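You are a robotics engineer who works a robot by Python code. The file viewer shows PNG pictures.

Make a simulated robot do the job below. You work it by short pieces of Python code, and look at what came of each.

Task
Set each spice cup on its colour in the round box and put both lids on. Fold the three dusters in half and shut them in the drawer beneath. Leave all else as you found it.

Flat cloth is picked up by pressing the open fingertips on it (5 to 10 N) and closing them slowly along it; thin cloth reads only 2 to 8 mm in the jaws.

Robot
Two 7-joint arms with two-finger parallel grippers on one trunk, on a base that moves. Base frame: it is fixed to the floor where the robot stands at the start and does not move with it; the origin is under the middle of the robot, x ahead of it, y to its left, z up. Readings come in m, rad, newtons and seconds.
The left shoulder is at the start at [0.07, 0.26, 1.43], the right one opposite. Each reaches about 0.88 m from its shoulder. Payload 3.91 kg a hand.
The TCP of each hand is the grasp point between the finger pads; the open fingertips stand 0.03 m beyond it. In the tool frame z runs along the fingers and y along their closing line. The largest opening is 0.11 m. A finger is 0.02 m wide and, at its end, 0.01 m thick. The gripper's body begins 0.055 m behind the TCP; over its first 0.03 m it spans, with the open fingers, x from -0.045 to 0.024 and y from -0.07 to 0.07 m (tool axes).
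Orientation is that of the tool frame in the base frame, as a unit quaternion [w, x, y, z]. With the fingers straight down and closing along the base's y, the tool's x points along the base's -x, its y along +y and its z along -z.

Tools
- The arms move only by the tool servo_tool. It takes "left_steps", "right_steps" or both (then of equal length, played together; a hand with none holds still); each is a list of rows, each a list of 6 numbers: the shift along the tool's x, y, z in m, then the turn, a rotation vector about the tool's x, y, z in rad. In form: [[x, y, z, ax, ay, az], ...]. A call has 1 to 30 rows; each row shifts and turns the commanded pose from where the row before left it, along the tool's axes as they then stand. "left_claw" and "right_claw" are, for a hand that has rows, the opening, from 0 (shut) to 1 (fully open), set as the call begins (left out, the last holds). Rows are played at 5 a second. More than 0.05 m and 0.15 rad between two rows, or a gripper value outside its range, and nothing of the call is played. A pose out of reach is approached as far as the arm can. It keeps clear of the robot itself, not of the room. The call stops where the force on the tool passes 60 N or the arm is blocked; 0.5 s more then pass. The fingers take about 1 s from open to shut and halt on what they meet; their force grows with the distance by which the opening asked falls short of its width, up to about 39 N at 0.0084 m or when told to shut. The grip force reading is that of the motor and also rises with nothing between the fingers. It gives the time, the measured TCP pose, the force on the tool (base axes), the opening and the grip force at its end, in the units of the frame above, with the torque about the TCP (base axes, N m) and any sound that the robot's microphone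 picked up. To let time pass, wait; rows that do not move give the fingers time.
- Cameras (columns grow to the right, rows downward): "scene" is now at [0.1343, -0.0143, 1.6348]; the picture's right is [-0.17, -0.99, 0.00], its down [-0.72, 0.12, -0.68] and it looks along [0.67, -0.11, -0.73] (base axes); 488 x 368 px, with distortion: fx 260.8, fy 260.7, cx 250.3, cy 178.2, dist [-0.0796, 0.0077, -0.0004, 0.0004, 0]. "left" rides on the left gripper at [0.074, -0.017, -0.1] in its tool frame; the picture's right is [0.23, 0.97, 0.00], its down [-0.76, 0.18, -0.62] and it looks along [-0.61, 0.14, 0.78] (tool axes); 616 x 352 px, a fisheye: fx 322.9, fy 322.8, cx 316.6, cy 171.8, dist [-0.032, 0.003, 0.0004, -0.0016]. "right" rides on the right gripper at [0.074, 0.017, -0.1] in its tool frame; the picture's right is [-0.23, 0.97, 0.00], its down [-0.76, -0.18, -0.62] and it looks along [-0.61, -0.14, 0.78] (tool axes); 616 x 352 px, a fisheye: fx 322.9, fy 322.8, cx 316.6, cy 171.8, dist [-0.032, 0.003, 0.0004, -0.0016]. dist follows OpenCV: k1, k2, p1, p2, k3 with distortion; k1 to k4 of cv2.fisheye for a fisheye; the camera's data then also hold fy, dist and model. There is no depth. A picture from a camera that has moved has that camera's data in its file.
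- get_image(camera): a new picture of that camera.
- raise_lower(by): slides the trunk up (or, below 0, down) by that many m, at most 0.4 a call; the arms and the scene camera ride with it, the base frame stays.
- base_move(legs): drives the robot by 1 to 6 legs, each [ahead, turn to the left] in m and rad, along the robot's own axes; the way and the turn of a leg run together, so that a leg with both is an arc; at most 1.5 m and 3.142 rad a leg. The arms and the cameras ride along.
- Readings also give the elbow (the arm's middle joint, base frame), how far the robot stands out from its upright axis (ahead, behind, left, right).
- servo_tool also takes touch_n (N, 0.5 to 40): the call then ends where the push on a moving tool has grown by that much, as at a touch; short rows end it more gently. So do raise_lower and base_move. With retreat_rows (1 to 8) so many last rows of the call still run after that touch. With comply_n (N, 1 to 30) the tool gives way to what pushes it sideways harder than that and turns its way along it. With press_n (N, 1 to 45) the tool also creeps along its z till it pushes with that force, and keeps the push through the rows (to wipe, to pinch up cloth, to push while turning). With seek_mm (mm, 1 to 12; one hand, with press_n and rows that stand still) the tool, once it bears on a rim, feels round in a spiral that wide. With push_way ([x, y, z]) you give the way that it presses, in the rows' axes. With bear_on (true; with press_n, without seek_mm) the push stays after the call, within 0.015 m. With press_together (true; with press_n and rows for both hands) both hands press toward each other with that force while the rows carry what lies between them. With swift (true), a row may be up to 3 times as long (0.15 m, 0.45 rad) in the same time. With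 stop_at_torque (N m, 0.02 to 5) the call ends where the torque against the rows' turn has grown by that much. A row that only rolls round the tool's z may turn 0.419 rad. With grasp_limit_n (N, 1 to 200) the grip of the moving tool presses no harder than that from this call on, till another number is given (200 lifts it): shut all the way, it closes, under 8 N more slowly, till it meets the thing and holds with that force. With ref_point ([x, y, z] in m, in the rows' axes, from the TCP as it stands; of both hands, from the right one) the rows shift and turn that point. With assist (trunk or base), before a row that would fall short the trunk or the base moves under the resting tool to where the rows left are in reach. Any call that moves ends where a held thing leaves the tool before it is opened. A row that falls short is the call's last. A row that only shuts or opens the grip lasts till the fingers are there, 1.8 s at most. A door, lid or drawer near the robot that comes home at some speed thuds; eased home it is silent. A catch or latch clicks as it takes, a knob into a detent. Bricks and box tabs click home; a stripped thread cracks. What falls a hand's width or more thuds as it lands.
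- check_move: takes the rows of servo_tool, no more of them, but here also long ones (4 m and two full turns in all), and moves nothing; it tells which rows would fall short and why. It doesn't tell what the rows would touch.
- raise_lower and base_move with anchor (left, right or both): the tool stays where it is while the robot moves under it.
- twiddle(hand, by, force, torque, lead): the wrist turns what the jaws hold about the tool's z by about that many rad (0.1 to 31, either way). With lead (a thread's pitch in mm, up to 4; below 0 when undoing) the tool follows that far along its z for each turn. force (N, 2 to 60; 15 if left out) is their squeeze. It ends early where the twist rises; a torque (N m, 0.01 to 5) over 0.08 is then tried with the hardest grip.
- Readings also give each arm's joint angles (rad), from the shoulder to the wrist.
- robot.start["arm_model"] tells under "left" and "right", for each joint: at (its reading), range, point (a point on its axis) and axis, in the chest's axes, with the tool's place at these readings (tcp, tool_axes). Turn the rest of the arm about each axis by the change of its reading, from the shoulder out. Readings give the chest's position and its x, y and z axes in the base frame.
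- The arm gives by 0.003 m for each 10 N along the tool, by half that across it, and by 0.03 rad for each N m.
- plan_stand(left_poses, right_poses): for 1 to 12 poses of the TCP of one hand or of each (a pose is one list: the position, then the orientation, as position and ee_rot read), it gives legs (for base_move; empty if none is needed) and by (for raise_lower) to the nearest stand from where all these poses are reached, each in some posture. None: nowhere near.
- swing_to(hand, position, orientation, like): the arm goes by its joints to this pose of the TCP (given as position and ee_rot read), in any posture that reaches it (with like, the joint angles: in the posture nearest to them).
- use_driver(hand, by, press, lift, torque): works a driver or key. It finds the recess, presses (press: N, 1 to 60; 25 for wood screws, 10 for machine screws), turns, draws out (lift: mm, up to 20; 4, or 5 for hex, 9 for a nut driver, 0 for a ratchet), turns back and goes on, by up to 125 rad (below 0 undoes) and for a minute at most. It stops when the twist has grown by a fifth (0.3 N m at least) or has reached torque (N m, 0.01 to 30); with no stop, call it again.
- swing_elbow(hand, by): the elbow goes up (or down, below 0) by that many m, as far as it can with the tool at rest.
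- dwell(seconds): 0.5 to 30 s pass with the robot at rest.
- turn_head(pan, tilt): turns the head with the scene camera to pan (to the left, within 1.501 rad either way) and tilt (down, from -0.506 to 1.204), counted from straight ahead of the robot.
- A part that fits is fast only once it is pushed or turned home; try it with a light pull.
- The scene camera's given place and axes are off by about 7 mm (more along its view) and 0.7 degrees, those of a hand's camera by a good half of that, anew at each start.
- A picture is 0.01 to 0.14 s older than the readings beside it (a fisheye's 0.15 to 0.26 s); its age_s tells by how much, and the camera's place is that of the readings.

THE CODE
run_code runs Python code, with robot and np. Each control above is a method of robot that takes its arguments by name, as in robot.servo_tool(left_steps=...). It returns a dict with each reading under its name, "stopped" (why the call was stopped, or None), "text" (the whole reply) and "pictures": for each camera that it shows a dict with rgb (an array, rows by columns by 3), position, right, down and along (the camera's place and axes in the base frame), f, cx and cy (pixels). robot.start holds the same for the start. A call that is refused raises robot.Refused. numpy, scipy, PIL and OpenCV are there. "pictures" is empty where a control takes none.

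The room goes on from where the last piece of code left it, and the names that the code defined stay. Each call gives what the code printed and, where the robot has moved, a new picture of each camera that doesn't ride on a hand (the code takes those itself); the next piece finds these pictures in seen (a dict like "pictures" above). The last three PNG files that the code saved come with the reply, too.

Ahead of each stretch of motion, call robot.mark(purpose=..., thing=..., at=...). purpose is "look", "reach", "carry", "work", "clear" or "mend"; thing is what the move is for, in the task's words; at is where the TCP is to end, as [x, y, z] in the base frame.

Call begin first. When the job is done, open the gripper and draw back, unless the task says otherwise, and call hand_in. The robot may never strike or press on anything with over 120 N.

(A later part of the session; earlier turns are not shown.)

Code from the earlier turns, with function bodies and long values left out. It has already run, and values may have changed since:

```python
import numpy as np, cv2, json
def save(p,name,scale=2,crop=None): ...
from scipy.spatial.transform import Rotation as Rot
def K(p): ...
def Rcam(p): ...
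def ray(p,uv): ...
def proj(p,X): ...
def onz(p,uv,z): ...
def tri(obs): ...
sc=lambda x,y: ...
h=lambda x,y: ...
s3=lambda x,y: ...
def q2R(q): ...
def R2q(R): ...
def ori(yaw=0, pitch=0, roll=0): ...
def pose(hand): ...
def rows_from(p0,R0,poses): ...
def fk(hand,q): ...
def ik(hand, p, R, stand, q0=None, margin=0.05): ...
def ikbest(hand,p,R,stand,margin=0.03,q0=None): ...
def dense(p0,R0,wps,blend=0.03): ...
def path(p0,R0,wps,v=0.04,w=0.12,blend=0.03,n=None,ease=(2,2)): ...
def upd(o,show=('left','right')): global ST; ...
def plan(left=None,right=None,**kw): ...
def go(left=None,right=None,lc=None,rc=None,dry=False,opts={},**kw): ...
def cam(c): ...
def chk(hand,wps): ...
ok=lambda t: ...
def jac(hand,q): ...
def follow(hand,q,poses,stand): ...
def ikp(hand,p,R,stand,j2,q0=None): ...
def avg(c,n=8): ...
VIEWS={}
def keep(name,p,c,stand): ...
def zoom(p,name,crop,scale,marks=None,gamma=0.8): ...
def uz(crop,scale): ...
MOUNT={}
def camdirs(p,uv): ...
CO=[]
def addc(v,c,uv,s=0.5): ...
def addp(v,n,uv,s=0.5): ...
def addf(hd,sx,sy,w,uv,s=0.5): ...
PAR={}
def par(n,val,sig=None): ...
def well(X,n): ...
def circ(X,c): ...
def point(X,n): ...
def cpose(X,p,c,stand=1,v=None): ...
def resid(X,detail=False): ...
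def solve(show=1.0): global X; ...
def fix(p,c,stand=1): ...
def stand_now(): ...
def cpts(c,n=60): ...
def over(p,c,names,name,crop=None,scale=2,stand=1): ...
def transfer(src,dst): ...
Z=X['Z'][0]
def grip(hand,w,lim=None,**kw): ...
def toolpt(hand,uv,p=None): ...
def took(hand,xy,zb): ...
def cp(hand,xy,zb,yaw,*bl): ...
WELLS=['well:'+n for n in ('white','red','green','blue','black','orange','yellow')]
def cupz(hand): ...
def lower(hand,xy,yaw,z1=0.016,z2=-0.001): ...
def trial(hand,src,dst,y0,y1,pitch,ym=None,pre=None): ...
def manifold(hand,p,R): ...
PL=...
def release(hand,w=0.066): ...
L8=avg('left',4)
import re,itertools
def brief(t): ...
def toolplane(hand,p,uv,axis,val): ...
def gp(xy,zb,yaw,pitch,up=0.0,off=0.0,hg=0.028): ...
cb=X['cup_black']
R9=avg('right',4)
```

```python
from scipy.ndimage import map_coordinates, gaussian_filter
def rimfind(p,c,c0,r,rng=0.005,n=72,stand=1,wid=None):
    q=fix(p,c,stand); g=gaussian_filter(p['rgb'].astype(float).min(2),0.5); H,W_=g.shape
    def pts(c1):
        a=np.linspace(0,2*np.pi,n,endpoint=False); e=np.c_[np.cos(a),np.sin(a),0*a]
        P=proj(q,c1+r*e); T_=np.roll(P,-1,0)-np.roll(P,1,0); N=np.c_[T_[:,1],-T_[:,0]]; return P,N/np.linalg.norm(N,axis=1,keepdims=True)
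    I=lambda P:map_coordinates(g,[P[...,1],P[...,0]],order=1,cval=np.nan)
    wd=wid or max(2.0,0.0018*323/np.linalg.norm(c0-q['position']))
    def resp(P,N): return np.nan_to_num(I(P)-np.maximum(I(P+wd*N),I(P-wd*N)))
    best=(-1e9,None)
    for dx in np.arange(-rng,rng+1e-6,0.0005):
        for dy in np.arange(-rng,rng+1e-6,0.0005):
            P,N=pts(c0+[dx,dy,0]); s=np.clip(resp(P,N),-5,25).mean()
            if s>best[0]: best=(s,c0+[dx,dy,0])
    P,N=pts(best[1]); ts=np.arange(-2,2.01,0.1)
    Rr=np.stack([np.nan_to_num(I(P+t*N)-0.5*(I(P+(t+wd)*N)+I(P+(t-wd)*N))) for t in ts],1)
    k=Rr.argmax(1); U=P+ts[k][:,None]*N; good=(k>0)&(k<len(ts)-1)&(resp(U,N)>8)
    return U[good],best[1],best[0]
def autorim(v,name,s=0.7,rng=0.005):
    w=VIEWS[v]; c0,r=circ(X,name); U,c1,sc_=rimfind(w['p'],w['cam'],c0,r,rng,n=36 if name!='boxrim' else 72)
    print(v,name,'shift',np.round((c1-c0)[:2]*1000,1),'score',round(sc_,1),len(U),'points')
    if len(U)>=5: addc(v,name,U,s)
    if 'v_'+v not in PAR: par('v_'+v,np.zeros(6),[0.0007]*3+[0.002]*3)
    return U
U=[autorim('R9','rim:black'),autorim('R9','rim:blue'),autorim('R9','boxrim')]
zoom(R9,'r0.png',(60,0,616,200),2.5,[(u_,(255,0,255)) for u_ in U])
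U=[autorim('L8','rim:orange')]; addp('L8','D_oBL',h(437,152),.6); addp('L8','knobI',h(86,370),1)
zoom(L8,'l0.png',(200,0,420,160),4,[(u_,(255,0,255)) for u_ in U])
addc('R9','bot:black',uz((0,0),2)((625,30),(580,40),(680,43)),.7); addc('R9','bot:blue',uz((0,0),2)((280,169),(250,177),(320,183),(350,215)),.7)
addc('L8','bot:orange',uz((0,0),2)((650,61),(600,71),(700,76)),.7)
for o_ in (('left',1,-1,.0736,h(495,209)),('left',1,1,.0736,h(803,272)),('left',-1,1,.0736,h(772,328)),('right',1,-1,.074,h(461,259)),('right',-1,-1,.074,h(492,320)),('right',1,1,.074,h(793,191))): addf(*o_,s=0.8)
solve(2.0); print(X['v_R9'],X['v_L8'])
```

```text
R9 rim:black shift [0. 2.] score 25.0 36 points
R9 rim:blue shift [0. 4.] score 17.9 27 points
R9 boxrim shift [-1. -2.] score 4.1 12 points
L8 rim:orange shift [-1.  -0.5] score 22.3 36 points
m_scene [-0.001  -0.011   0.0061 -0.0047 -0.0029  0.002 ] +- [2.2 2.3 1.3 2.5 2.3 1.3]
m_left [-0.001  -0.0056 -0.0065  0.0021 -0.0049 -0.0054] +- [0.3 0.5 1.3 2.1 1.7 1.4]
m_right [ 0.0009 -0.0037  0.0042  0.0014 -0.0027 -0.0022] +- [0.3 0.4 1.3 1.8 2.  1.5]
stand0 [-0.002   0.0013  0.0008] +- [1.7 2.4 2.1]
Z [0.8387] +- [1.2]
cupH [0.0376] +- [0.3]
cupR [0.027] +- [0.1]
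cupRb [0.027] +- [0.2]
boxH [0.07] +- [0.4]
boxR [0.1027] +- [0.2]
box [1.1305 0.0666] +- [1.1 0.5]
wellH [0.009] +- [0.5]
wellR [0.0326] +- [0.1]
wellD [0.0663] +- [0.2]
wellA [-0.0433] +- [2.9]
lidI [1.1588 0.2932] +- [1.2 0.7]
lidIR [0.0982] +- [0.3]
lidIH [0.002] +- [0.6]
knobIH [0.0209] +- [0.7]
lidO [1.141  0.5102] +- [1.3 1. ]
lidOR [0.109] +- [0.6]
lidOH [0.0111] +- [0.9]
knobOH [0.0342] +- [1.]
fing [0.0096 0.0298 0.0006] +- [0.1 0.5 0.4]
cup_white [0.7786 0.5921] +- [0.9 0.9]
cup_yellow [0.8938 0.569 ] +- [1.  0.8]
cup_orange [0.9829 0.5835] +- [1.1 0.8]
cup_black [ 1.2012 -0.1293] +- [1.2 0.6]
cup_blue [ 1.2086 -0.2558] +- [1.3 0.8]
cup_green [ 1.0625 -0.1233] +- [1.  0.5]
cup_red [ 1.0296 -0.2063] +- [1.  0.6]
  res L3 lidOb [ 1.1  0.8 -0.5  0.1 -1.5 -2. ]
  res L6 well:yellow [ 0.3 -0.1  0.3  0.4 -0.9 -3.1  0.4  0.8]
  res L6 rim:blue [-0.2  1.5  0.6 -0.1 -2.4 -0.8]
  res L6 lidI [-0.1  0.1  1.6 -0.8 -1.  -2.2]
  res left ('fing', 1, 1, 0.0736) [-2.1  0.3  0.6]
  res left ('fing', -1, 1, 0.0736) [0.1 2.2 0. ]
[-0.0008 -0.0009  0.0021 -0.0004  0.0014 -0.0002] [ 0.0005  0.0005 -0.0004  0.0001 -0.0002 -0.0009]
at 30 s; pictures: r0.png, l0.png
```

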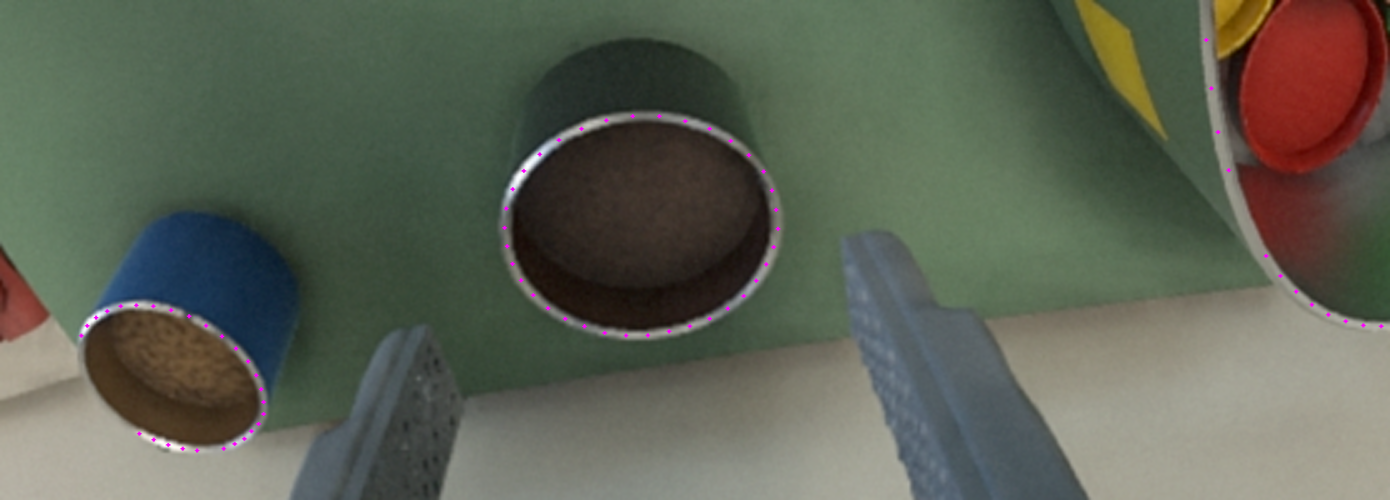

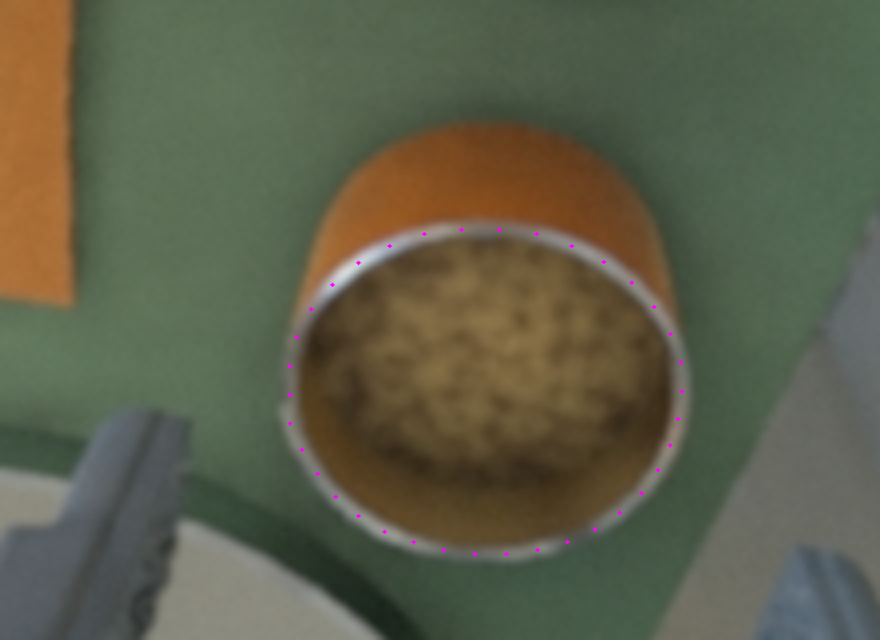

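```python
def go(left=None,right=None,lc=None,rc=None,dry=False,opts={},still=0,force=False,**kw):
    a=plan(left,right,**kw)
    for k in a: a[k]=a[k]+[[0.]*6]*still
    n=len(next(iter(a.values())))
    if n>30: raise Exception(f'{n} rows')
    c=robot.check_move(**a)
    if dry or not ok(c['text']):
        print(n,'rows;',c['text'])
        if dry: return ok(c['text'])
        if not force: raise Exception('not in reach')
    if lc is not None: a['left_claw']=lc/0.11
    if rc is not None: a['right_claw']=rc/0.11
    return upd(robot.servo_tool(**a,**opts),[k for k,v in (('left',left),('right',right)) if v is not None])
Z=X['Z'][0]; Zg=Z
cb=X['cup_black']+[0,0.0003]; co=X['cup_orange']+[-0.0004,-0.0003]
robot.mark(purpose="reach",thing="black and orange spice cups",at=[float(v) for v in gp(cb,Z,0,12,0,0.003)[0]])
go(right=[gp(cb,Z,0,12,0,0.003)],left=[gp(co,Z,0,8,0,0.002)],v=0.025,ease=(1,2))
upd(robot.servo_tool(left_steps=[[0]*6],right_steps=[[0]*6],left_claw=0,right_claw=0,grasp_limit_n=12))
def heldfit(hand,name,zb=None):
    p=avg(hand,3); zb=Z if zb is None else zb
    U,c1,s_=rimfind(p,hand,np.r_[X['cup_'+name],zb+X['cupH'][0]],X['cupR'][0],0.004)
    print(name,'rim at',c1,'model',X['cup_'+name],'score',round(s_,1))
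    took(hand,c1[:2],zb); return p,U
p1,U1=heldfit('right','black'); p2,U2=heldfit('left','orange')
zoom(p1,'r0.png',(160,20,480,260),3,[(U1,(255,0,255))]); zoom(p2,'l0.png',(160,20,480,260),3,[(U2,(255,0,255))])
```

```text
t 30.9 stopped: None chest [0.5717, 0.0621, 1.4293] {"left joints allow a turn about the tool's z of": [5.061, -1.222], "right joints allow a turn about the tool's z of": [1.571, -5.585]}
  left [0.9814, 0.5831, 0.8863] [0.071, 0.0, 0.998, -0.001] F [0.4, 0.0, 0.2] T [0.0, 0.06, 0.01] w 0.0736 gf 0.0 el [0.785, 0.653, 1.309] q [0.827, 1.168, -1.597, 1.503, -0.688, -0.258, 1.813]
  right [1.2008, -0.129, 0.8862] [0.105, 0.001, 0.995, 0.002] F [0.2, 0.2, -0.1] T [-0.04, 0.01, -0.01] w 0.074 gf 0.1 el [0.857, -0.175, 1.122] q [0.545, -0.066, -0.164, 0.962, -0.007, -1.3, 0.164]
t 32.9 stopped: None chest [0.5718, 0.0619, 1.4293] {"left joints allow a turn about the tool's z of": [5.061, -1.222], "right joints allow a turn about the tool's z of": [1.571, -5.585]}
  left [0.9814, 0.5831, 0.8866] [0.071, 0.0, 0.998, -0.001] F [1.3, -0.1, 0.9] T [0.03, 0.08, 0.0] w 0.055 gf 9.0 el [0.785, 0.653, 1.309] q [0.827, 1.169, -1.595, 1.503, -0.689, -0.257, 1.812]
    {'left_mean force': [0.61, -0.04, 0.71]}
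  right [1.2007, -0.1293, 0.886] [0.104, -0.002, 0.995, 0.002] F [-0.3, -0.1, 0.2] T [-0.01, 0.01, -0.01] w 0.0552 gf 11.2 el [0.858, -0.176, 1.123] q [0.545, -0.065, -0.164, 0.96, -0.01, -1.302, 0.161]
    {'right_mean force': [0.04, 0.17, -0.07]}
black rim at [ 1.1992 -0.1293  0.8762] model [ 1.2012 -0.1293] score 17.2
held [ 0.0112 -0.0001  0.046 ] 0.25166099338881054 side shift -0.0
orange rim at [0.9824 0.5835 0.8762] model [0.9829 0.5835] score 19.6
held [0.0058 0.0001 0.0476] -0.008127515510068406 side shift 0.0004
at 33 s; pictures: scene, r0.png, l0.png
```

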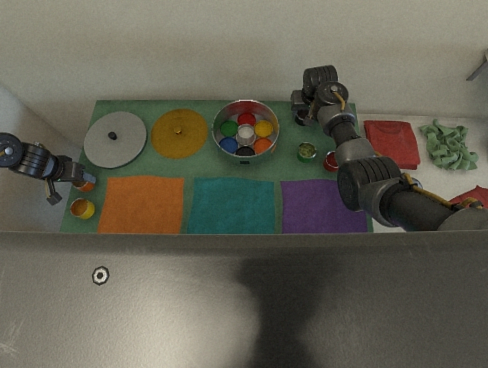

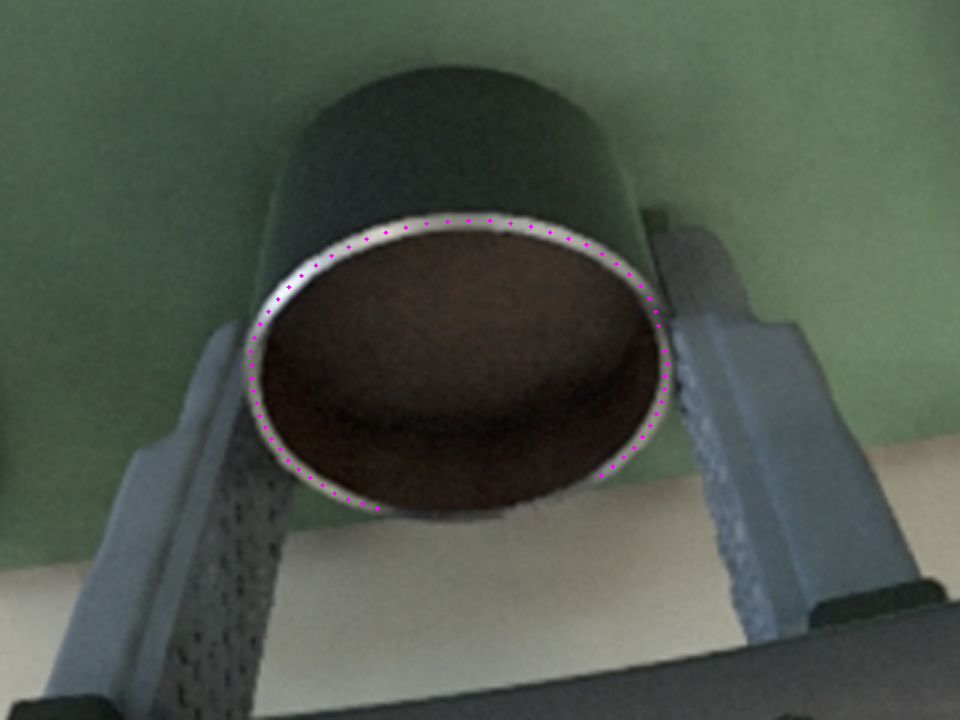

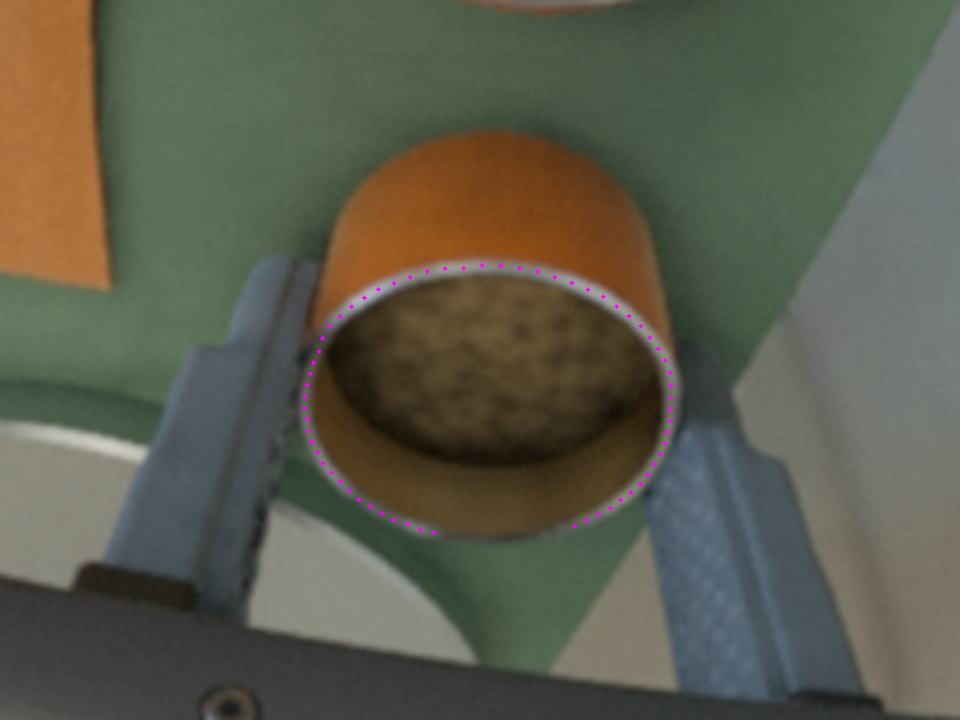

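```python
cb=cupz('right')[:2]; wb=well(X,'black')
W=[cp('right',cb,Z+0.086,0,0.035),cp('right',wb,Z+0.086,-2.5,0.012),cp('right',wb,Z+0.06,-2.5)]
robot.mark(purpose="carry",thing="black spice cup",at=[float(v) for v in cp('right',wb,Z+0.003,-2.5)[0]])
print(robot.check_move(right_steps=rows_from(*pose('right'),path(*pose('right'),W+[cp('right',wb,Z,-2.5)],n=30)))['text'])
go(right=W,ease=(2,3),still=1,v=0.035)
R10=avg('right',4); keep('R10',R10,'right',1); over(R10,'right',WELLS+['boxrim'],'r0.png'); zoom(R10,'r1.png',(130,0,530,260),3.5)
```

```text
every row is in reach
t 36.0 stopped: None chest [0.5717, 0.062, 1.4293] {"right joints allow a turn about the tool's z of": [0.0, -0.349]}
  right [1.0654, 0.0701, 0.946] [0.105, 0.023, 0.994, -0.002] F [0.0, 0.4, -0.7] T [-0.06, -0.01, -0.02] w 0.0552 gf 10.7 el [0.794, -0.131, 1.091] q [0.374, -0.138, -0.768, 1.433, 0.178, -1.649, 0.623]
at 36 s; pictures: scene, r0.png, r1.png
```

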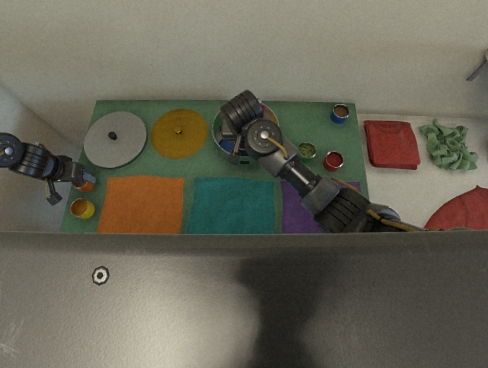

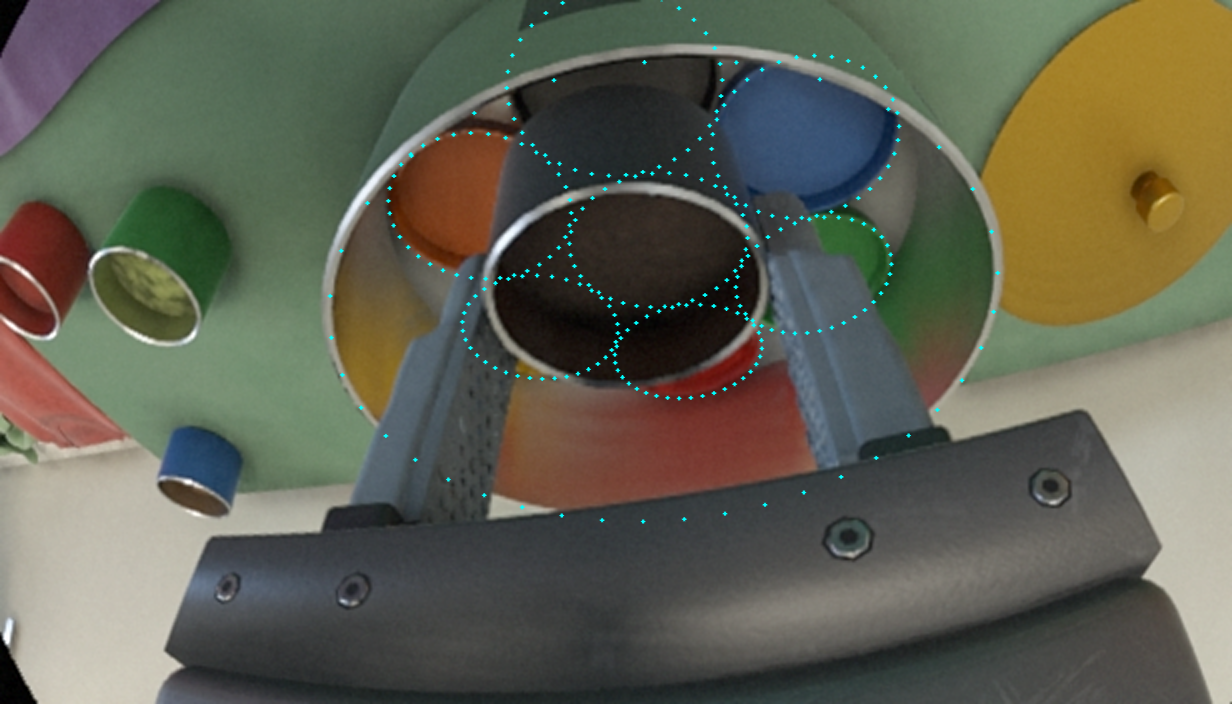

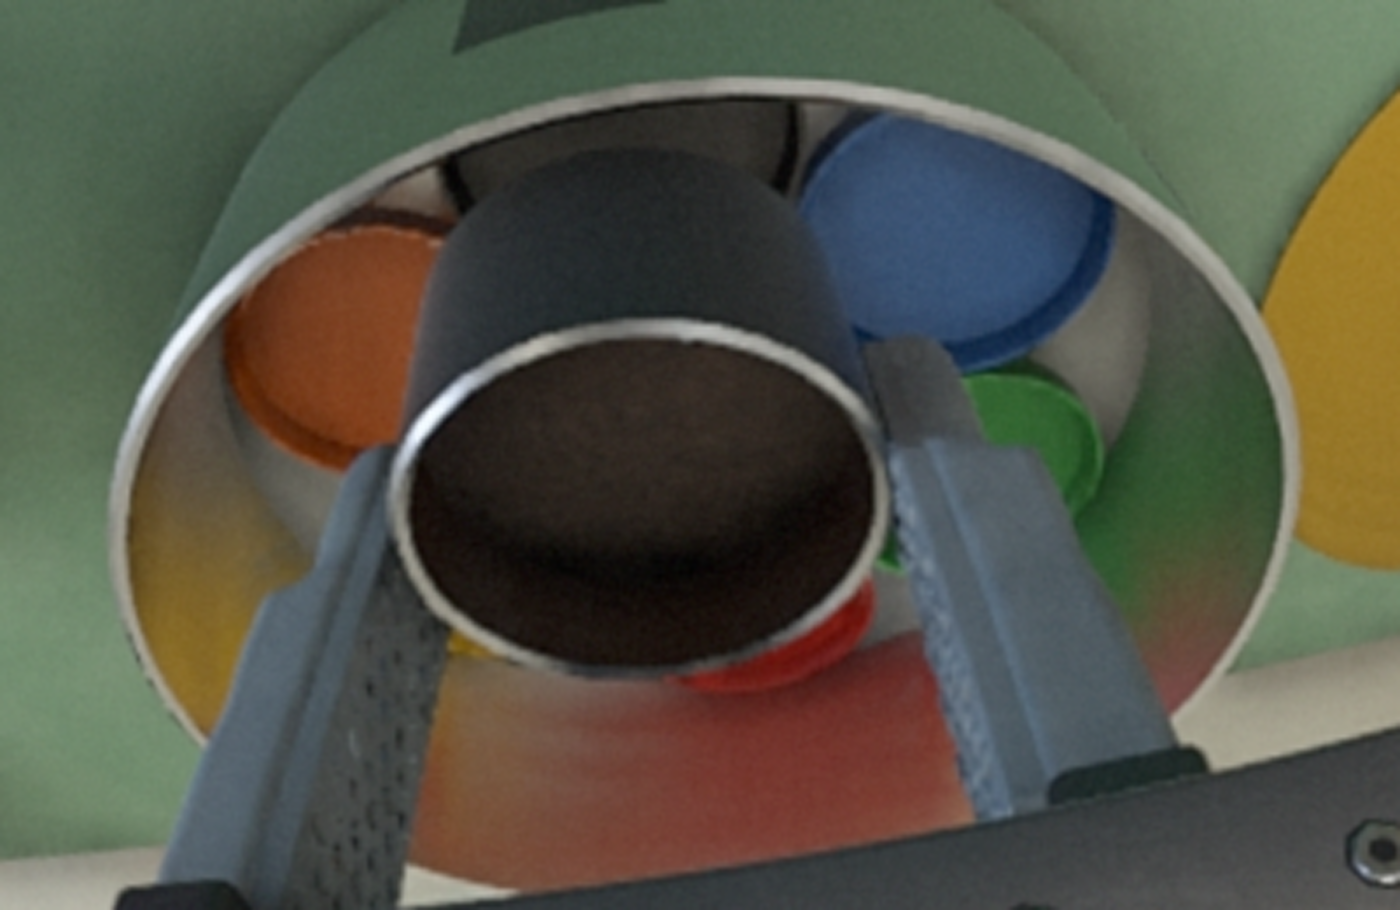

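```python
def solveq():
    import io,contextlib
    with contextlib.redirect_stdout(io.StringIO()): solve(9)
    print('Z',X['Z'],'box',X['box'],'A',X['wellA'],'D',X['wellD'],'mL',X['m_left'],'mR',X['m_right'])
for n in ('boxrim','rim:green','rim:red','rim:blue'): autorim('R10',n)
addp('R10','knobI',h(1164,211),.8)
addc('R10','lidI',uz((0,0),2)((1100,18),(1030,85),(1015,310),(1065,325),(1150,305)),.8)
solveq(); print(X['v_R10'],X['v_R9'])
e=X['v_R10']; wb=well(X,'black')-e[:2]
print(wb,cupz('right'))
lower('right',wb,-2.5,0.017,0.0)
R11=avg('right',2); over(R11,'right',WELLS+['boxrim'],'r0.png')
```

```text
R10 boxrim shift [-2.5  0.5] score 12.5 43 points
R10 rim:green shift [-2.  -1.5] score 24.2 36 points
R10 rim:red shift [-2.5 -1. ] score 16.0 23 points
R10 rim:blue shift [-2. -2.] score 8.5 16 points
Z [0.8385] box [1.1305 0.0669] A [-0.0432] D [0.0663] mL [-0.0009 -0.0056 -0.0061  0.002  -0.0054 -0.0053] mR [ 0.0006 -0.0037  0.0048  0.0016 -0.0009 -0.0015]
[ 0.0016 -0.0003  0.0003  0.002  -0.0017  0.0001] [-0.0015 -0.0008  0.0021 -0.0009  0.0017 -0.0006]
[1.0626 0.0701] [1.064  0.0701 0.8986]
t 37.3 stopped: None chest [0.5716, 0.062, 1.4298] {"right joints allow a turn about the tool's z of": [0.0, -6.283]}
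  right [1.0644, 0.0697, 0.9028] [0.105, 0.023, 0.994, 0.0] F [0.1, 0.7, -0.7] T [-0.09, -0.01, -0.02] w 0.0552 gf 10.5 el [0.789, -0.132, 1.089] q [0.358, -0.134, -0.735, 1.314, 0.005, -1.513, 0.763]
t 39.2 stopped: stopped in row 7 (right hand): the force on the tool changed by as much as was asked; the commanded pose now lies on the row's line, as far along as the tool got chest [0.5715, 0.062, 1.4297] {"right joints allow a turn about the tool's z of": [0.0, -6.283], 'stopped in row 7 (right hand)': "the force on the tool changed by as much as was asked; the commanded pose now lies on the row's line, as far along as the tool got"}
  right [1.0644, 0.0699, 0.8901] [0.104, 0.021, 0.994, 0.0] F [0.0, -0.2, 0.6] T [-0.08, -0.03, -0.01] w 0.0552 gf 11.7 el [0.788, -0.131, 1.089] q [0.356, -0.138, -0.735, 1.272, 0.005, -1.473, 0.759]
cup bottom [ 0.0003 -0.    ] above table 0.0041
at 39 s; pictures: scene, r0.png
```

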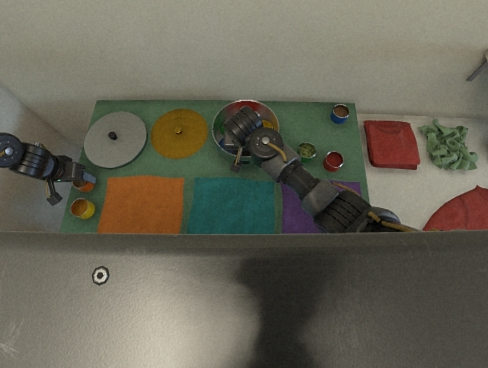

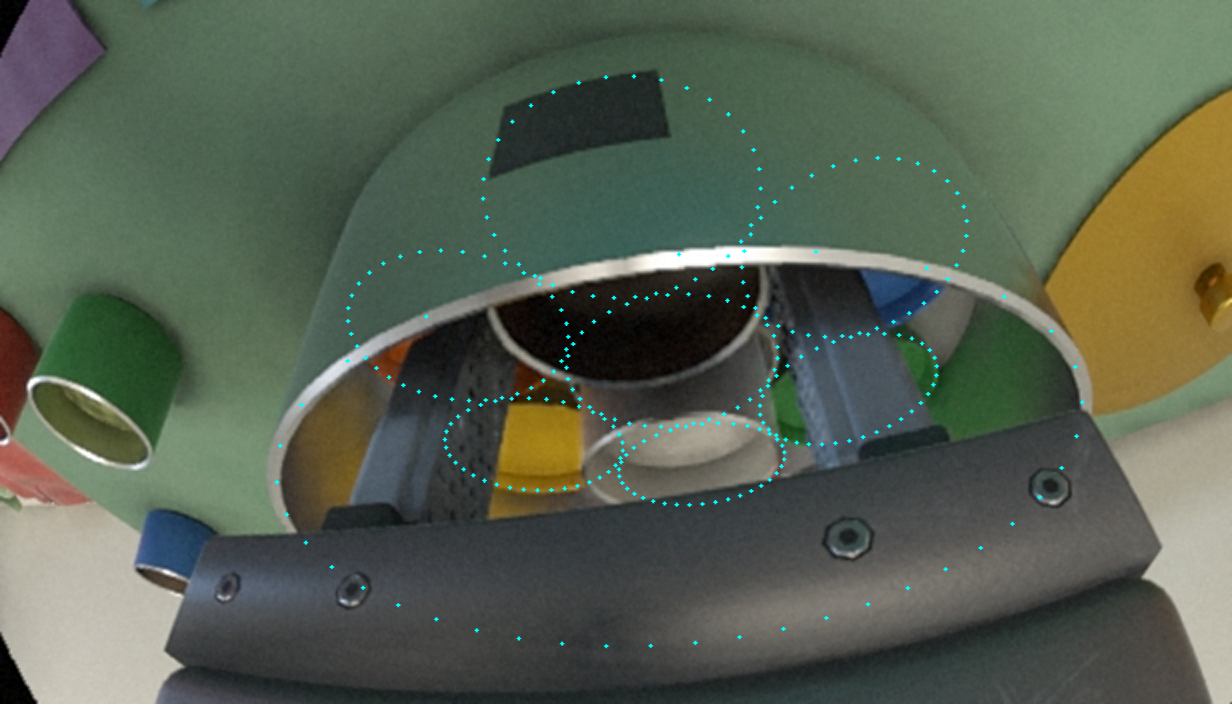

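```python
Z=X['Z'][0]
robot.mark(purpose="clear",thing="black spice cup",at=[1.064,0.07,0.97])
grip('right',0.064)
p,R=pose('right'); upR=[(p+[0,0,0.07],R)]
def trial2(hand,src,dst,y0,pitch,mids,y1,pre=None,off=0.002):
    src=np.array(src); dst=np.array(dst)
    first=(pre or [])+[gp(src,Z,y0,pitch,0.05,off),gp(src,Z,y0,pitch,0,off)]
    W=[gp(src,Z,y0,pitch,0.07,off)]+[gp(src*(1-f)+dst*f+[dx,0],Z,y,pitch,0.086,off) for f,dx,y in mids]+[gp(dst,Z,y1,pitch,0.086,off),gp(dst,Z,y1,pitch,0.003,off)]
    ps=path(*first[-1],W,n=30-len(first),ease=(0,0),blend=0.01)
    return brief(robot.check_move(**{hand+'_steps':rows_from(*pose(hand),first+ps)})['text'])
for y0,pi,mids in ((0,12,[(0.5,0,0)]),(0,12,[(0.5,0.03,30)]),(0,12,[(0.5,0.03,0),(0.8,0.04,40)]),(20,12,[(0.5,0.04,50)]),(0,12,[(0.7,0.02,0)]),(30,12,[(0.5,0.05,70)]),(0,15,[(0.5,0.03,30)])):
    print(y0,pi,mids,trial2('right',X['cup_blue'],well(X,'blue'),y0,pi,mids,107,upR))
```

```text
t 39.8 stopped: None chest [0.5716, 0.062, 1.4298] {"right joints allow a turn about the tool's z of": [0.0, -6.283]}
  right [1.0635, 0.0701, 0.89] [0.104, 0.021, 0.994, 0.0] F [0.3, -0.1, -0.1] T [0.0, 0.04, 0.0] w 0.0642 gf 0.1 el [0.788, -0.131, 1.089] q [0.354, -0.136, -0.738, 1.274, 0.007, -1.473, 0.761]
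    {'right_mean force': [0.13, -0.03, 0.19]}
0 12 [(0.5, 0, 0)] OK
0 12 [(0.5, 0.03, 30)] OK
0 12 [(0.5, 0.03, 0), (0.8, 0.04, 40)] OK
20 12 [(0.5, 0.04, 50)] OK
0 12 [(0.7, 0.02, 0)] OK
30 12 [(0.5, 0.05, 70)] OK
0 15 [(0.5, 0.03, 30)] OK
at 40 s; pictures: scene
```

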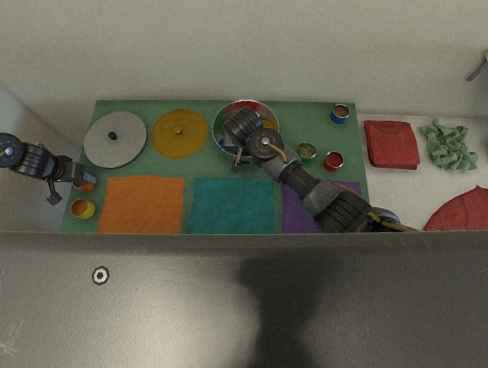

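```python
def go2(left,right,lkw={},rkw={},lc=None,rc=None,still=1,dry=False,ldelay=0,rdelay=0,opts={}):
    a=rows_from(*pose('left'),path(*pose('left'),left,**lkw)); b=rows_from(*pose('right'),path(*pose('right'),right,**rkw))
    z=[[0.]*6]; a=z*ldelay+a; b=z*rdelay+b; n=max(len(a),len(b))+still
    print('rows',len(a),len(b))
    A=dict(left_steps=a+z*(n-len(a)),right_steps=b+z*(n-len(b)))
    c=robot.check_move(**A)
    if dry or not ok(c['text']):
        print(c['text'])
        if dry: return
        raise Exception('not in reach')
    if lc is not None: A['left_claw']=lc/0.11
    if rc is not None: A['right_claw']=rc/0.11
    return upd(robot.servo_tool(**A,**opts))
co=cupz('left')[:2]; wo=well(X,'orange'); cbl=X['cup_blue']
WL=[cp('left',co,Z+0.06,0),cp('left',[1.06,0.27],Z+0.088,-50,0.1),cp('left',wo,Z+0.086,-112.5,0.012),cp('left',wo,Z+0.06,-112.5)]
p,R=pose('right')
WR=[(p+[0,0,0.075],R,0.015),gp([1.17,-0.18],Z,10,12,0.075),gp(cbl,Z,15,12,0.04,0.002)]
print(robot.check_move(left_steps=rows_from(*pose('left'),path(*pose('left'),WL+[cp('left',wo,Z,-112.5)],n=30)),right_steps=rows_from(*pose('right'),path(*pose('right'),WR,n=12))+[[0]*6]*18)['text'])
go2(WL,WR,dict(ease=(2,3),w=0.13),dict(v=0.045),dry=True)
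```

```text
every row is in reach
rows 21 12
every row is in reach
at 40 s; pictures: scene
```

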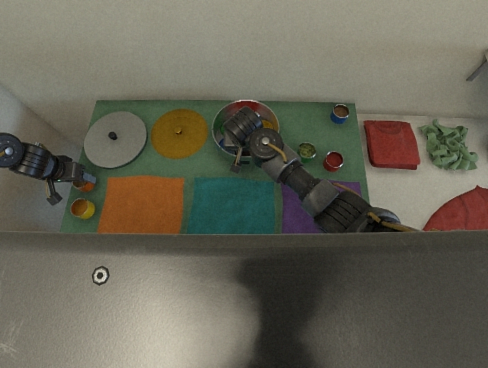

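```python
robot.mark(purpose="carry",thing="orange spice cup",at=[float(v) for v in cp('left',wo,Z+0.004,-112.5)[0]])
go2(WL,WR,dict(ease=(2,3),w=0.13),dict(v=0.045),rc=0.073)
L12=avg('left',4); keep('L12',L12,'left',1); R12=avg('right',3); keep('R12',R12,'right',1)
over(L12,'left',WELLS+['boxrim'],'l0.png'); over(R12,'right',['rim:blue','bot:blue'],'r0.png')
autorim('L12','boxrim'); autorim('L12','rim:green'); autorim('R12','rim:blue')
```

```text
rows 21 12
t 44.5 stopped: None chest [0.5719, 0.0615, 1.4295] {"left joints allow a turn about the tool's z of": [4.189, -3.142], "right joints allow a turn about the tool's z of": [5.934, -5.236]}
  left [1.0956, 0.0115, 0.9468] [0.038, 0.828, 0.556, -0.06] F [0.3, 0.0, -0.4] T [0.0, 0.03, 0.0] w 0.055 gf 9.8 el [0.992, 0.228, 1.298] q [1.229, -0.143, -1.82, 0.888, -1.119, -0.028, 0.674]
  right [1.2074, -0.2567, 0.9256] [0.102, -0.129, 0.986, 0.016] F [-0.2, 0.1, -0.1] T [-0.02, -0.02, -0.01] w 0.0732 gf 0.1 el [0.864, -0.232, 1.128] q [0.571, 0.056, 0.176, 1.044, -0.333, -1.424, -0.134]
L12 boxrim shift [-1.5 -2.5] score 2.4 10 points
L12 rim:green shift [-2.5 -0.5] score 11.5 22 points
R12 rim:blue shift [-3.  1.] score 20.2 35 points
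at 44 s; pictures: scene, l0.png, r0.png
```

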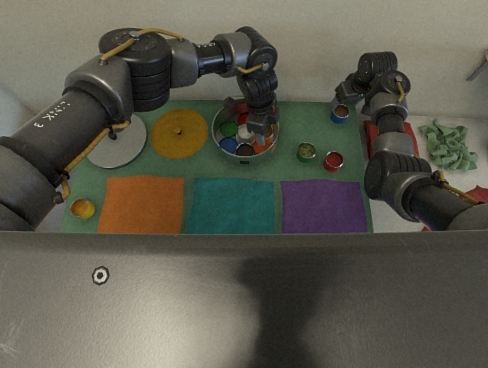

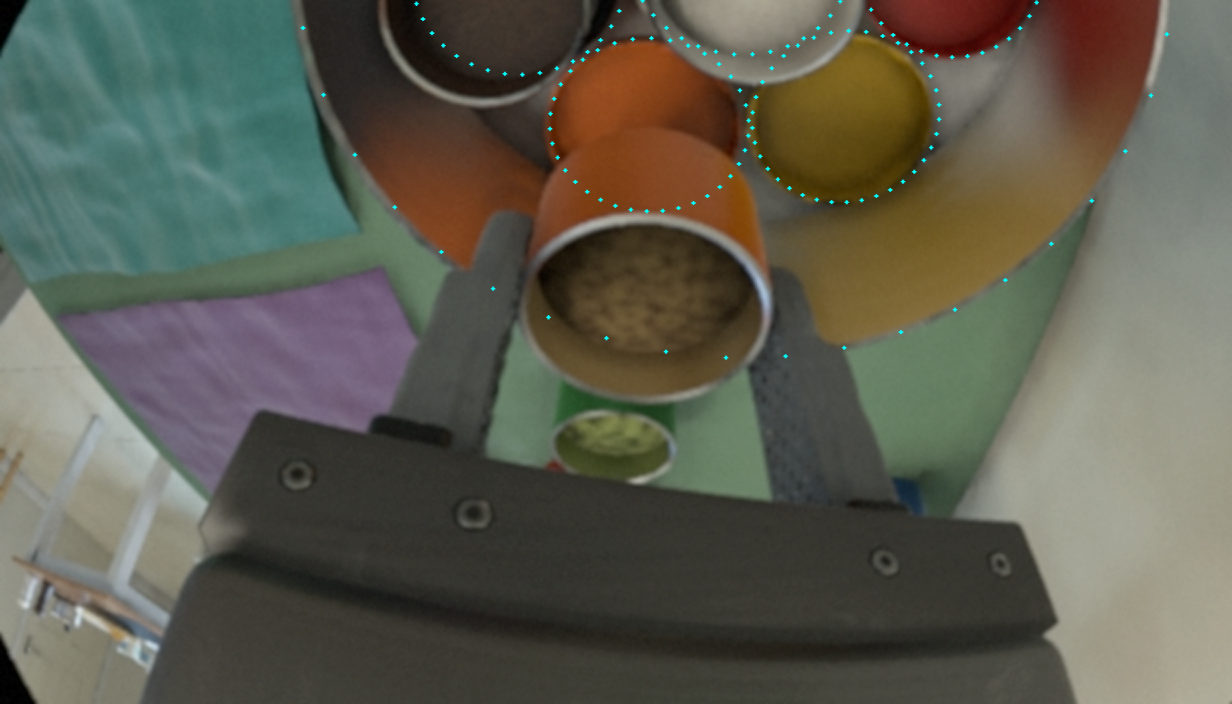

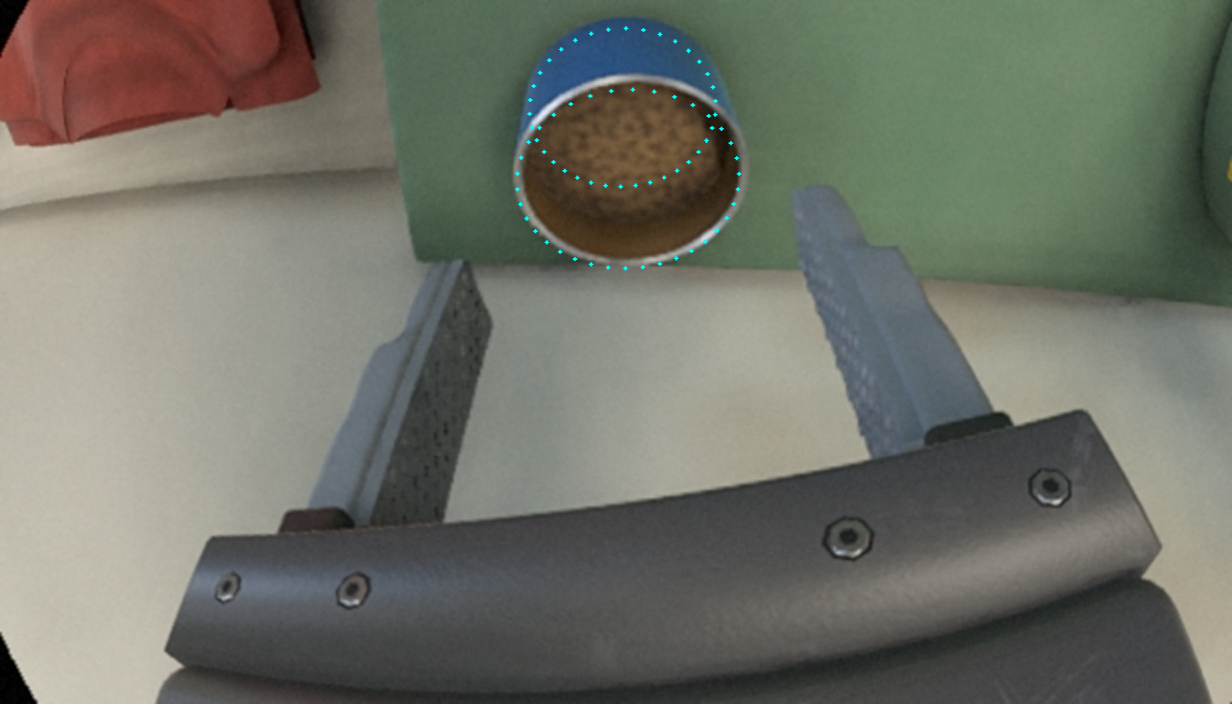

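```python
def fitcirc(P):
    A=np.c_[2*P[:,:2],np.ones(len(P))]; s=np.linalg.lstsq(A,(P[:,:2]**2).sum(1),rcond=None)[0]; r=np.sqrt(s[2]+s[0]**2+s[1]**2)
    return s[:2],r,np.std(np.linalg.norm(P[:,:2]-s[:2],axis=1))
for o_ in CO:
    if o_['c'].startswith('rim:') and len(o_['uv'])>=15:
        w=VIEWS[o_['v']]; q=fix(w['p'],w['cam']); c,r_,sd=fitcirc(onz(q,o_['uv'],Z+X['cupH'][0])); print(o_['v'],o_['c'],c,round(r_,4),round(sd,5),w['p']['age_s'])
print(R12['position'],R12['along']); p,R=pose('right'); print(p+R.apply(MOUNT['right'][0]),R.apply(MOUNT['right'][1][:,2]))
q=fix(R12,'right'); print('table corner',onz(q,h(416,261),Z),X['T_BR'])
u=uz((0,0),2)
addc('L12','well:yellow',u((750,120),(790,50),(870,37),(925,80),(933,130),(900,182),(840,204),(775,178)),.8)
addc('L12','well:orange',u((546,125),(565,75),(640,39),(742,120)),.8)
addp('L12','D_tBR',h(360,232),.7); addp('L12','D_pBL',h(384,267),.7); addp('R12','T_BR',h(416,261),.7)
addc('R12','bot:blue',u((630,17),(580,28),(680,30)),.7)
solveq(); print(X['v_L12'],X['v_R12'],X['cup_blue'])
```

```text
R9 rim:black [ 1.2011 -0.128 ] 0.0266 0.00014 0.211
R9 rim:blue [ 1.2081 -0.2522] 0.0268 0.0002 0.211
L8 rim:orange [0.9828 0.5831] 0.0271 0.00017 0.181
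R10 rim:green [ 1.0602 -0.1237] 0.027 0.00029 0.228
R10 rim:red [ 1.0275 -0.2067] 0.0271 0.00033 0.228
R10 rim:blue [ 1.2059 -0.2556] 0.0273 0.00058 0.228
L12 rim:green [ 1.0595 -0.1239] 0.027 0.00021 0.159
R12 rim:blue [ 1.2053 -0.2547] 0.0273 0.00016 0.219
[ 1.1146 -0.2649  1.0091] [ 0.7648  0.0624 -0.6413]
[ 1.1148 -0.2645  1.0091] [ 0.7644  0.0615 -0.6419]
table corner [[ 1.2647 -0.3265  0.8385]] [ 1.264 -0.326]
Z [0.8395] box [1.1292 0.0667] A [-0.0432] D [0.0662] mL [-0.0009 -0.0054 -0.0071  0.0027 -0.0054 -0.0058] mR [ 0.0007 -0.0036  0.0042  0.0016 -0.0022 -0.0004]
[ 0.0001 -0.      0.0005  0.0007  0.0009  0.0023] [ 0.002  -0.0001 -0.0011  0.0002 -0.     -0.0007] [ 1.2056 -0.2549]
at 44 s; pictures: none, as the robot has not moved
```

```python
Z=X['Z'][0]; wo=well(X,'orange')+[0.0002,0]; cbl=np.array([1.2045,-0.2547]); X['cup_blue']=cbl
robot.mark(purpose="carry",thing="orange spice cup",at=[float(v) for v in cp('left',wo,Zg+0.004,-112.5)[0]])
go(left=[cp('left',wo,Zg+0.016,-112.5)],right=[gp(cbl,Zg,15,12,0,0.002)],v=0.025,ease=(1,2))
def settle(hand,xy,yaw,z2=0.0):
    go(**{hand:[cp(hand,xy,Zg+z2,yaw)]},v=0.003,ease=(0,1),opts=dict(touch_n=2.5))
    c=cupz(hand); print('cup bottom',c[:2]-xy,'above table',round(c[2]-Zg,4))
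settle('left',wo,-112.5)
L13=avg('left',2); over(L13,'left',WELLS+['boxrim'],'l0.png')
```

```text
t 45.7 stopped: None chest [0.5718, 0.0616, 1.4295] {"left joints allow a turn about the tool's z of": [4.014, -3.491], "right joints allow a turn about the tool's z of": [5.934, -5.236]}
  left [1.0939, 0.0119, 0.9025] [0.04, 0.831, 0.551, -0.057] F [0.5, 0.3, -0.2] T [-0.04, 0.05, 0.0] w 0.055 gf 9.5 el [0.975, 0.209, 1.272] q [1.15, -0.199, -1.881, 0.719, -1.038, 0.003, 0.578]
  right [1.2023, -0.2553, 0.8864] [0.101, -0.13, 0.986, 0.012] F [0.0, 0.2, -0.1] T [-0.03, 0.0, -0.01] w 0.0732 gf 0.1 el [0.862, -0.237, 1.127] q [0.564, 0.075, 0.12, 0.925, -0.295, -1.293, -0.136]
t 47.4 stopped: stopped in row 6 (left hand): the force on the tool changed by as much as was asked; the commanded pose now lies on the row's line, as far along as the tool got chest [0.5716, 0.0616, 1.4294] {"left joints allow a turn about the tool's z of": [4.014, -3.665], 'stopped in row 6 (left hand)': "the force on the tool changed by as much as was asked; the commanded pose now lies on the row's line, as far along as the tool got"}
  left [1.0943, 0.0114, 0.8904] [0.038, 0.828, 0.555, -0.061] F [-0.5, 0.0, 0.5] T [0.0, -0.04, 0.0] w 0.055 gf 9.4 el [0.966, 0.196, 1.265] q [1.126, -0.236, -1.908, 0.618, -1.025, 0.047, 0.543]
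cup bottom [-0.0001 -0.0005] above table 0.0038
at 47 s; pictures: scene, l0.png
```

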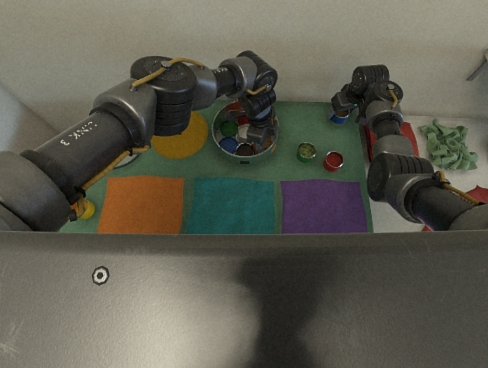

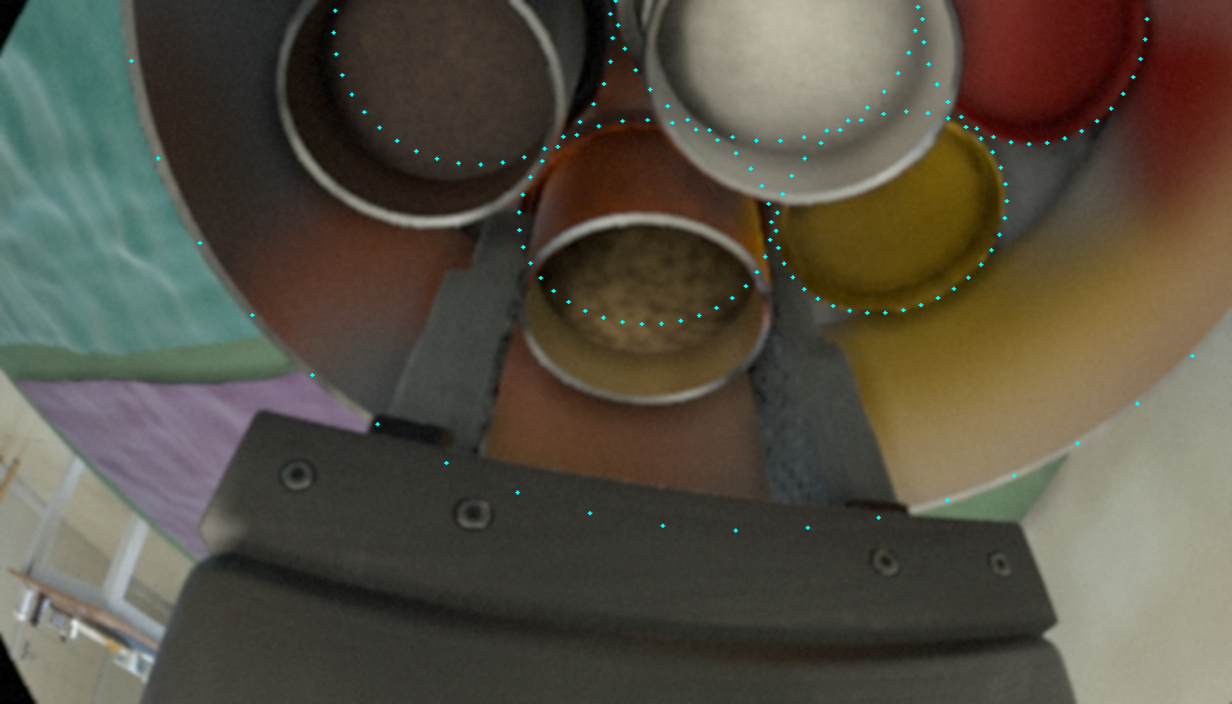

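```python
robot.mark(purpose="reach",thing="blue spice cup",at=[float(v) for v in pose('right')[0]])
upd(robot.servo_tool(left_steps=[[0]*6],right_steps=[[0]*6],left_claw=0.063/0.11,right_claw=0,grasp_limit_n=12))
p1,U1=heldfit('right','blue',Zg); zoom(p1,'r0.png',(160,20,480,260),3,[(U1,(255,0,255))])
cbl=cupz('right')[:2]; wbl=well(X,'blue'); cy=X['cup_yellow']
p,R=pose('left')
WL=[(p+[0,0,0.078],R,0.015),gp([1.02,0.3],Z,-50,12,0.085),gp(cy,Z,0,15,0.04,0.002)]
WR=[cp('right',cbl,Zg+0.06,15),cp('right',[1.19,-0.08],Zg+0.088,45,0.08),cp('right',wbl,Zg+0.086,107.5,0.012),cp('right',wbl,Zg+0.06,107.5)]
print(robot.check_move(right_steps=rows_from(*pose('right'),path(*pose('right'),WR+[cp('right',wbl,Z,107.5)],n=30)),left_steps=rows_from(*pose('left'),path(*pose('left'),WL,n=20))+[[0]*6]*10)['text'])
go2(WL,WR,dict(v=0.047,w=0.14),dict(ease=(2,3),w=0.12),dry=True)
```

```text
t 49.1 stopped: None chest [0.5717, 0.0616, 1.4295] {"left joints allow a turn about the tool's z of": [4.014, -3.665], "right joints allow a turn about the tool's z of": [5.934, -5.236]}
  left [1.0944, 0.0113, 0.8903] [0.038, 0.828, 0.555, -0.061] F [-0.1, -0.1, 0.1] T [0.0, -0.02, 0.0] w 0.063 gf 0.1 el [0.966, 0.195, 1.265] q [1.124, -0.237, -1.908, 0.614, -1.023, 0.049, 0.541]
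    {'left_mean force': [-0.09, 0.0, 0.15]}
  right [1.2026, -0.2557, 0.8865] [0.101, -0.13, 0.986, 0.012] F [-0.5, 0.1, 0.2] T [-0.01, 0.0, 0.0] w 0.0548 gf 10.1 el [0.863, -0.237, 1.128] q [0.567, 0.075, 0.122, 0.92, -0.295, -1.293, -0.138]
    {'right_mean force': [-0.07, 0.2, -0.01]}
blue rim at [ 1.205  -0.2552  0.8764] model [ 1.2045 -0.2547] score 12.0
held [0.0073 0.0001 0.0474] 15.006558748689429 side shift -0.0001
every row is in reach
rows 18 19
every row is in reach
at 49 s; pictures: scene, r0.png
```

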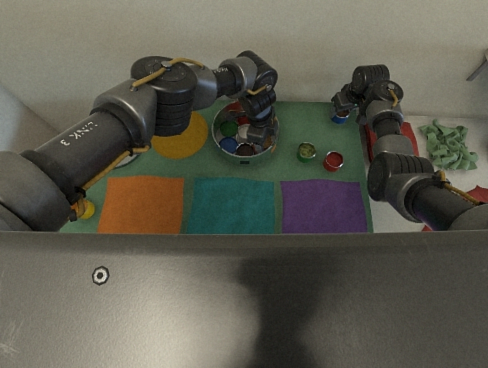

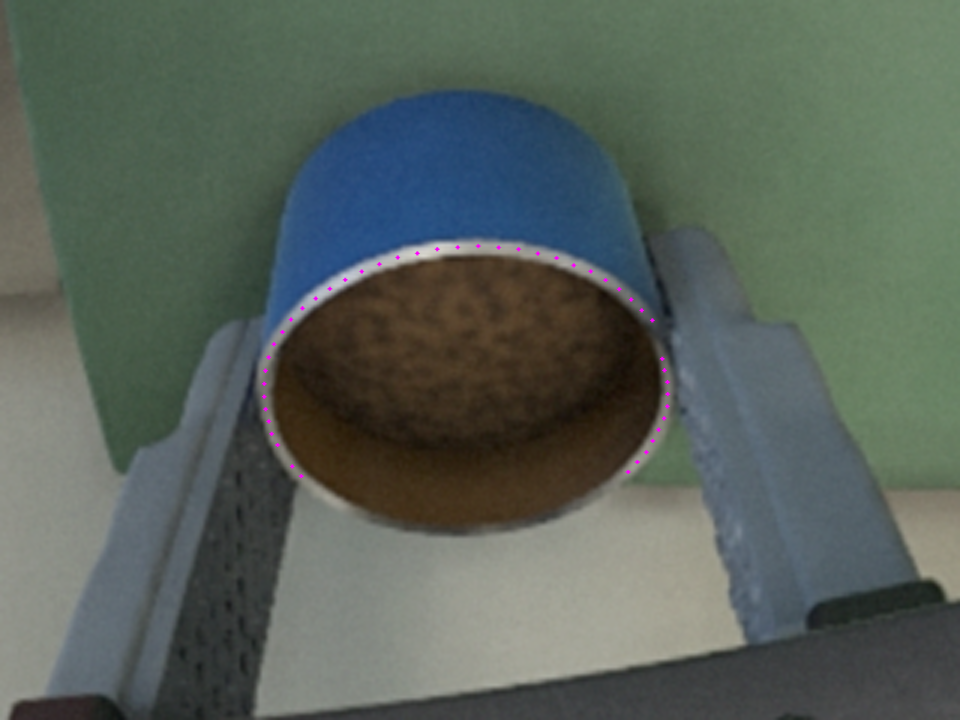

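```python
robot.mark(purpose="carry",thing="blue spice cup",at=[float(v) for v in cp('right',wbl,Zg+0.004,107.5)[0]])
go2(WL,WR,dict(v=0.047,w=0.14),dict(ease=(2,3),w=0.12),rdelay=3)
L14=avg('left',3); keep('L14',L14,'left',1); R14=avg('right',4); keep('R14',R14,'right',1)
over(L14,'left',['rim:yellow','bot:yellow'],'l0.png'); over(R14,'right',WELLS+['boxrim'],'r0.png')
autorim('R14','boxrim'); autorim('L14','rim:yellow')
```

```text
rows 18 22
t 56.2 stopped: None chest [0.5719, 0.0624, 1.4293] {"left joints allow a turn about the tool's z of": [4.712, -1.222], "right joints allow a turn about the tool's z of": [3.142, -4.189]}
  left [0.89, 0.5696, 0.9262] [0.13, 0.0, 0.992, -0.001] F [0.1, 0.3, 0.0] T [-0.03, 0.03, 0.0] w 0.063 gf 0.0 el [0.705, 0.689, 1.358] q [0.599, 1.422, -1.557, 1.915, -0.398, -0.466, 1.775]
  right [1.0985, 0.1243, 0.9466] [-0.06, 0.803, -0.588, -0.081] F [0.0, 0.3, -0.7] T [-0.04, -0.01, 0.0] w 0.0548 gf 9.7 el [0.97, -0.095, 1.283] q [1.164, -0.22, -1.663, 0.712, -1.152, -0.086, 0.56]
R14 boxrim shift [-0.5 -1.5] score 5.0 19 points
L14 rim:yellow shift [ 1.5 -0.5] score 17.4 31 points
at 56 s; pictures: scene, l0.png, r0.png
```

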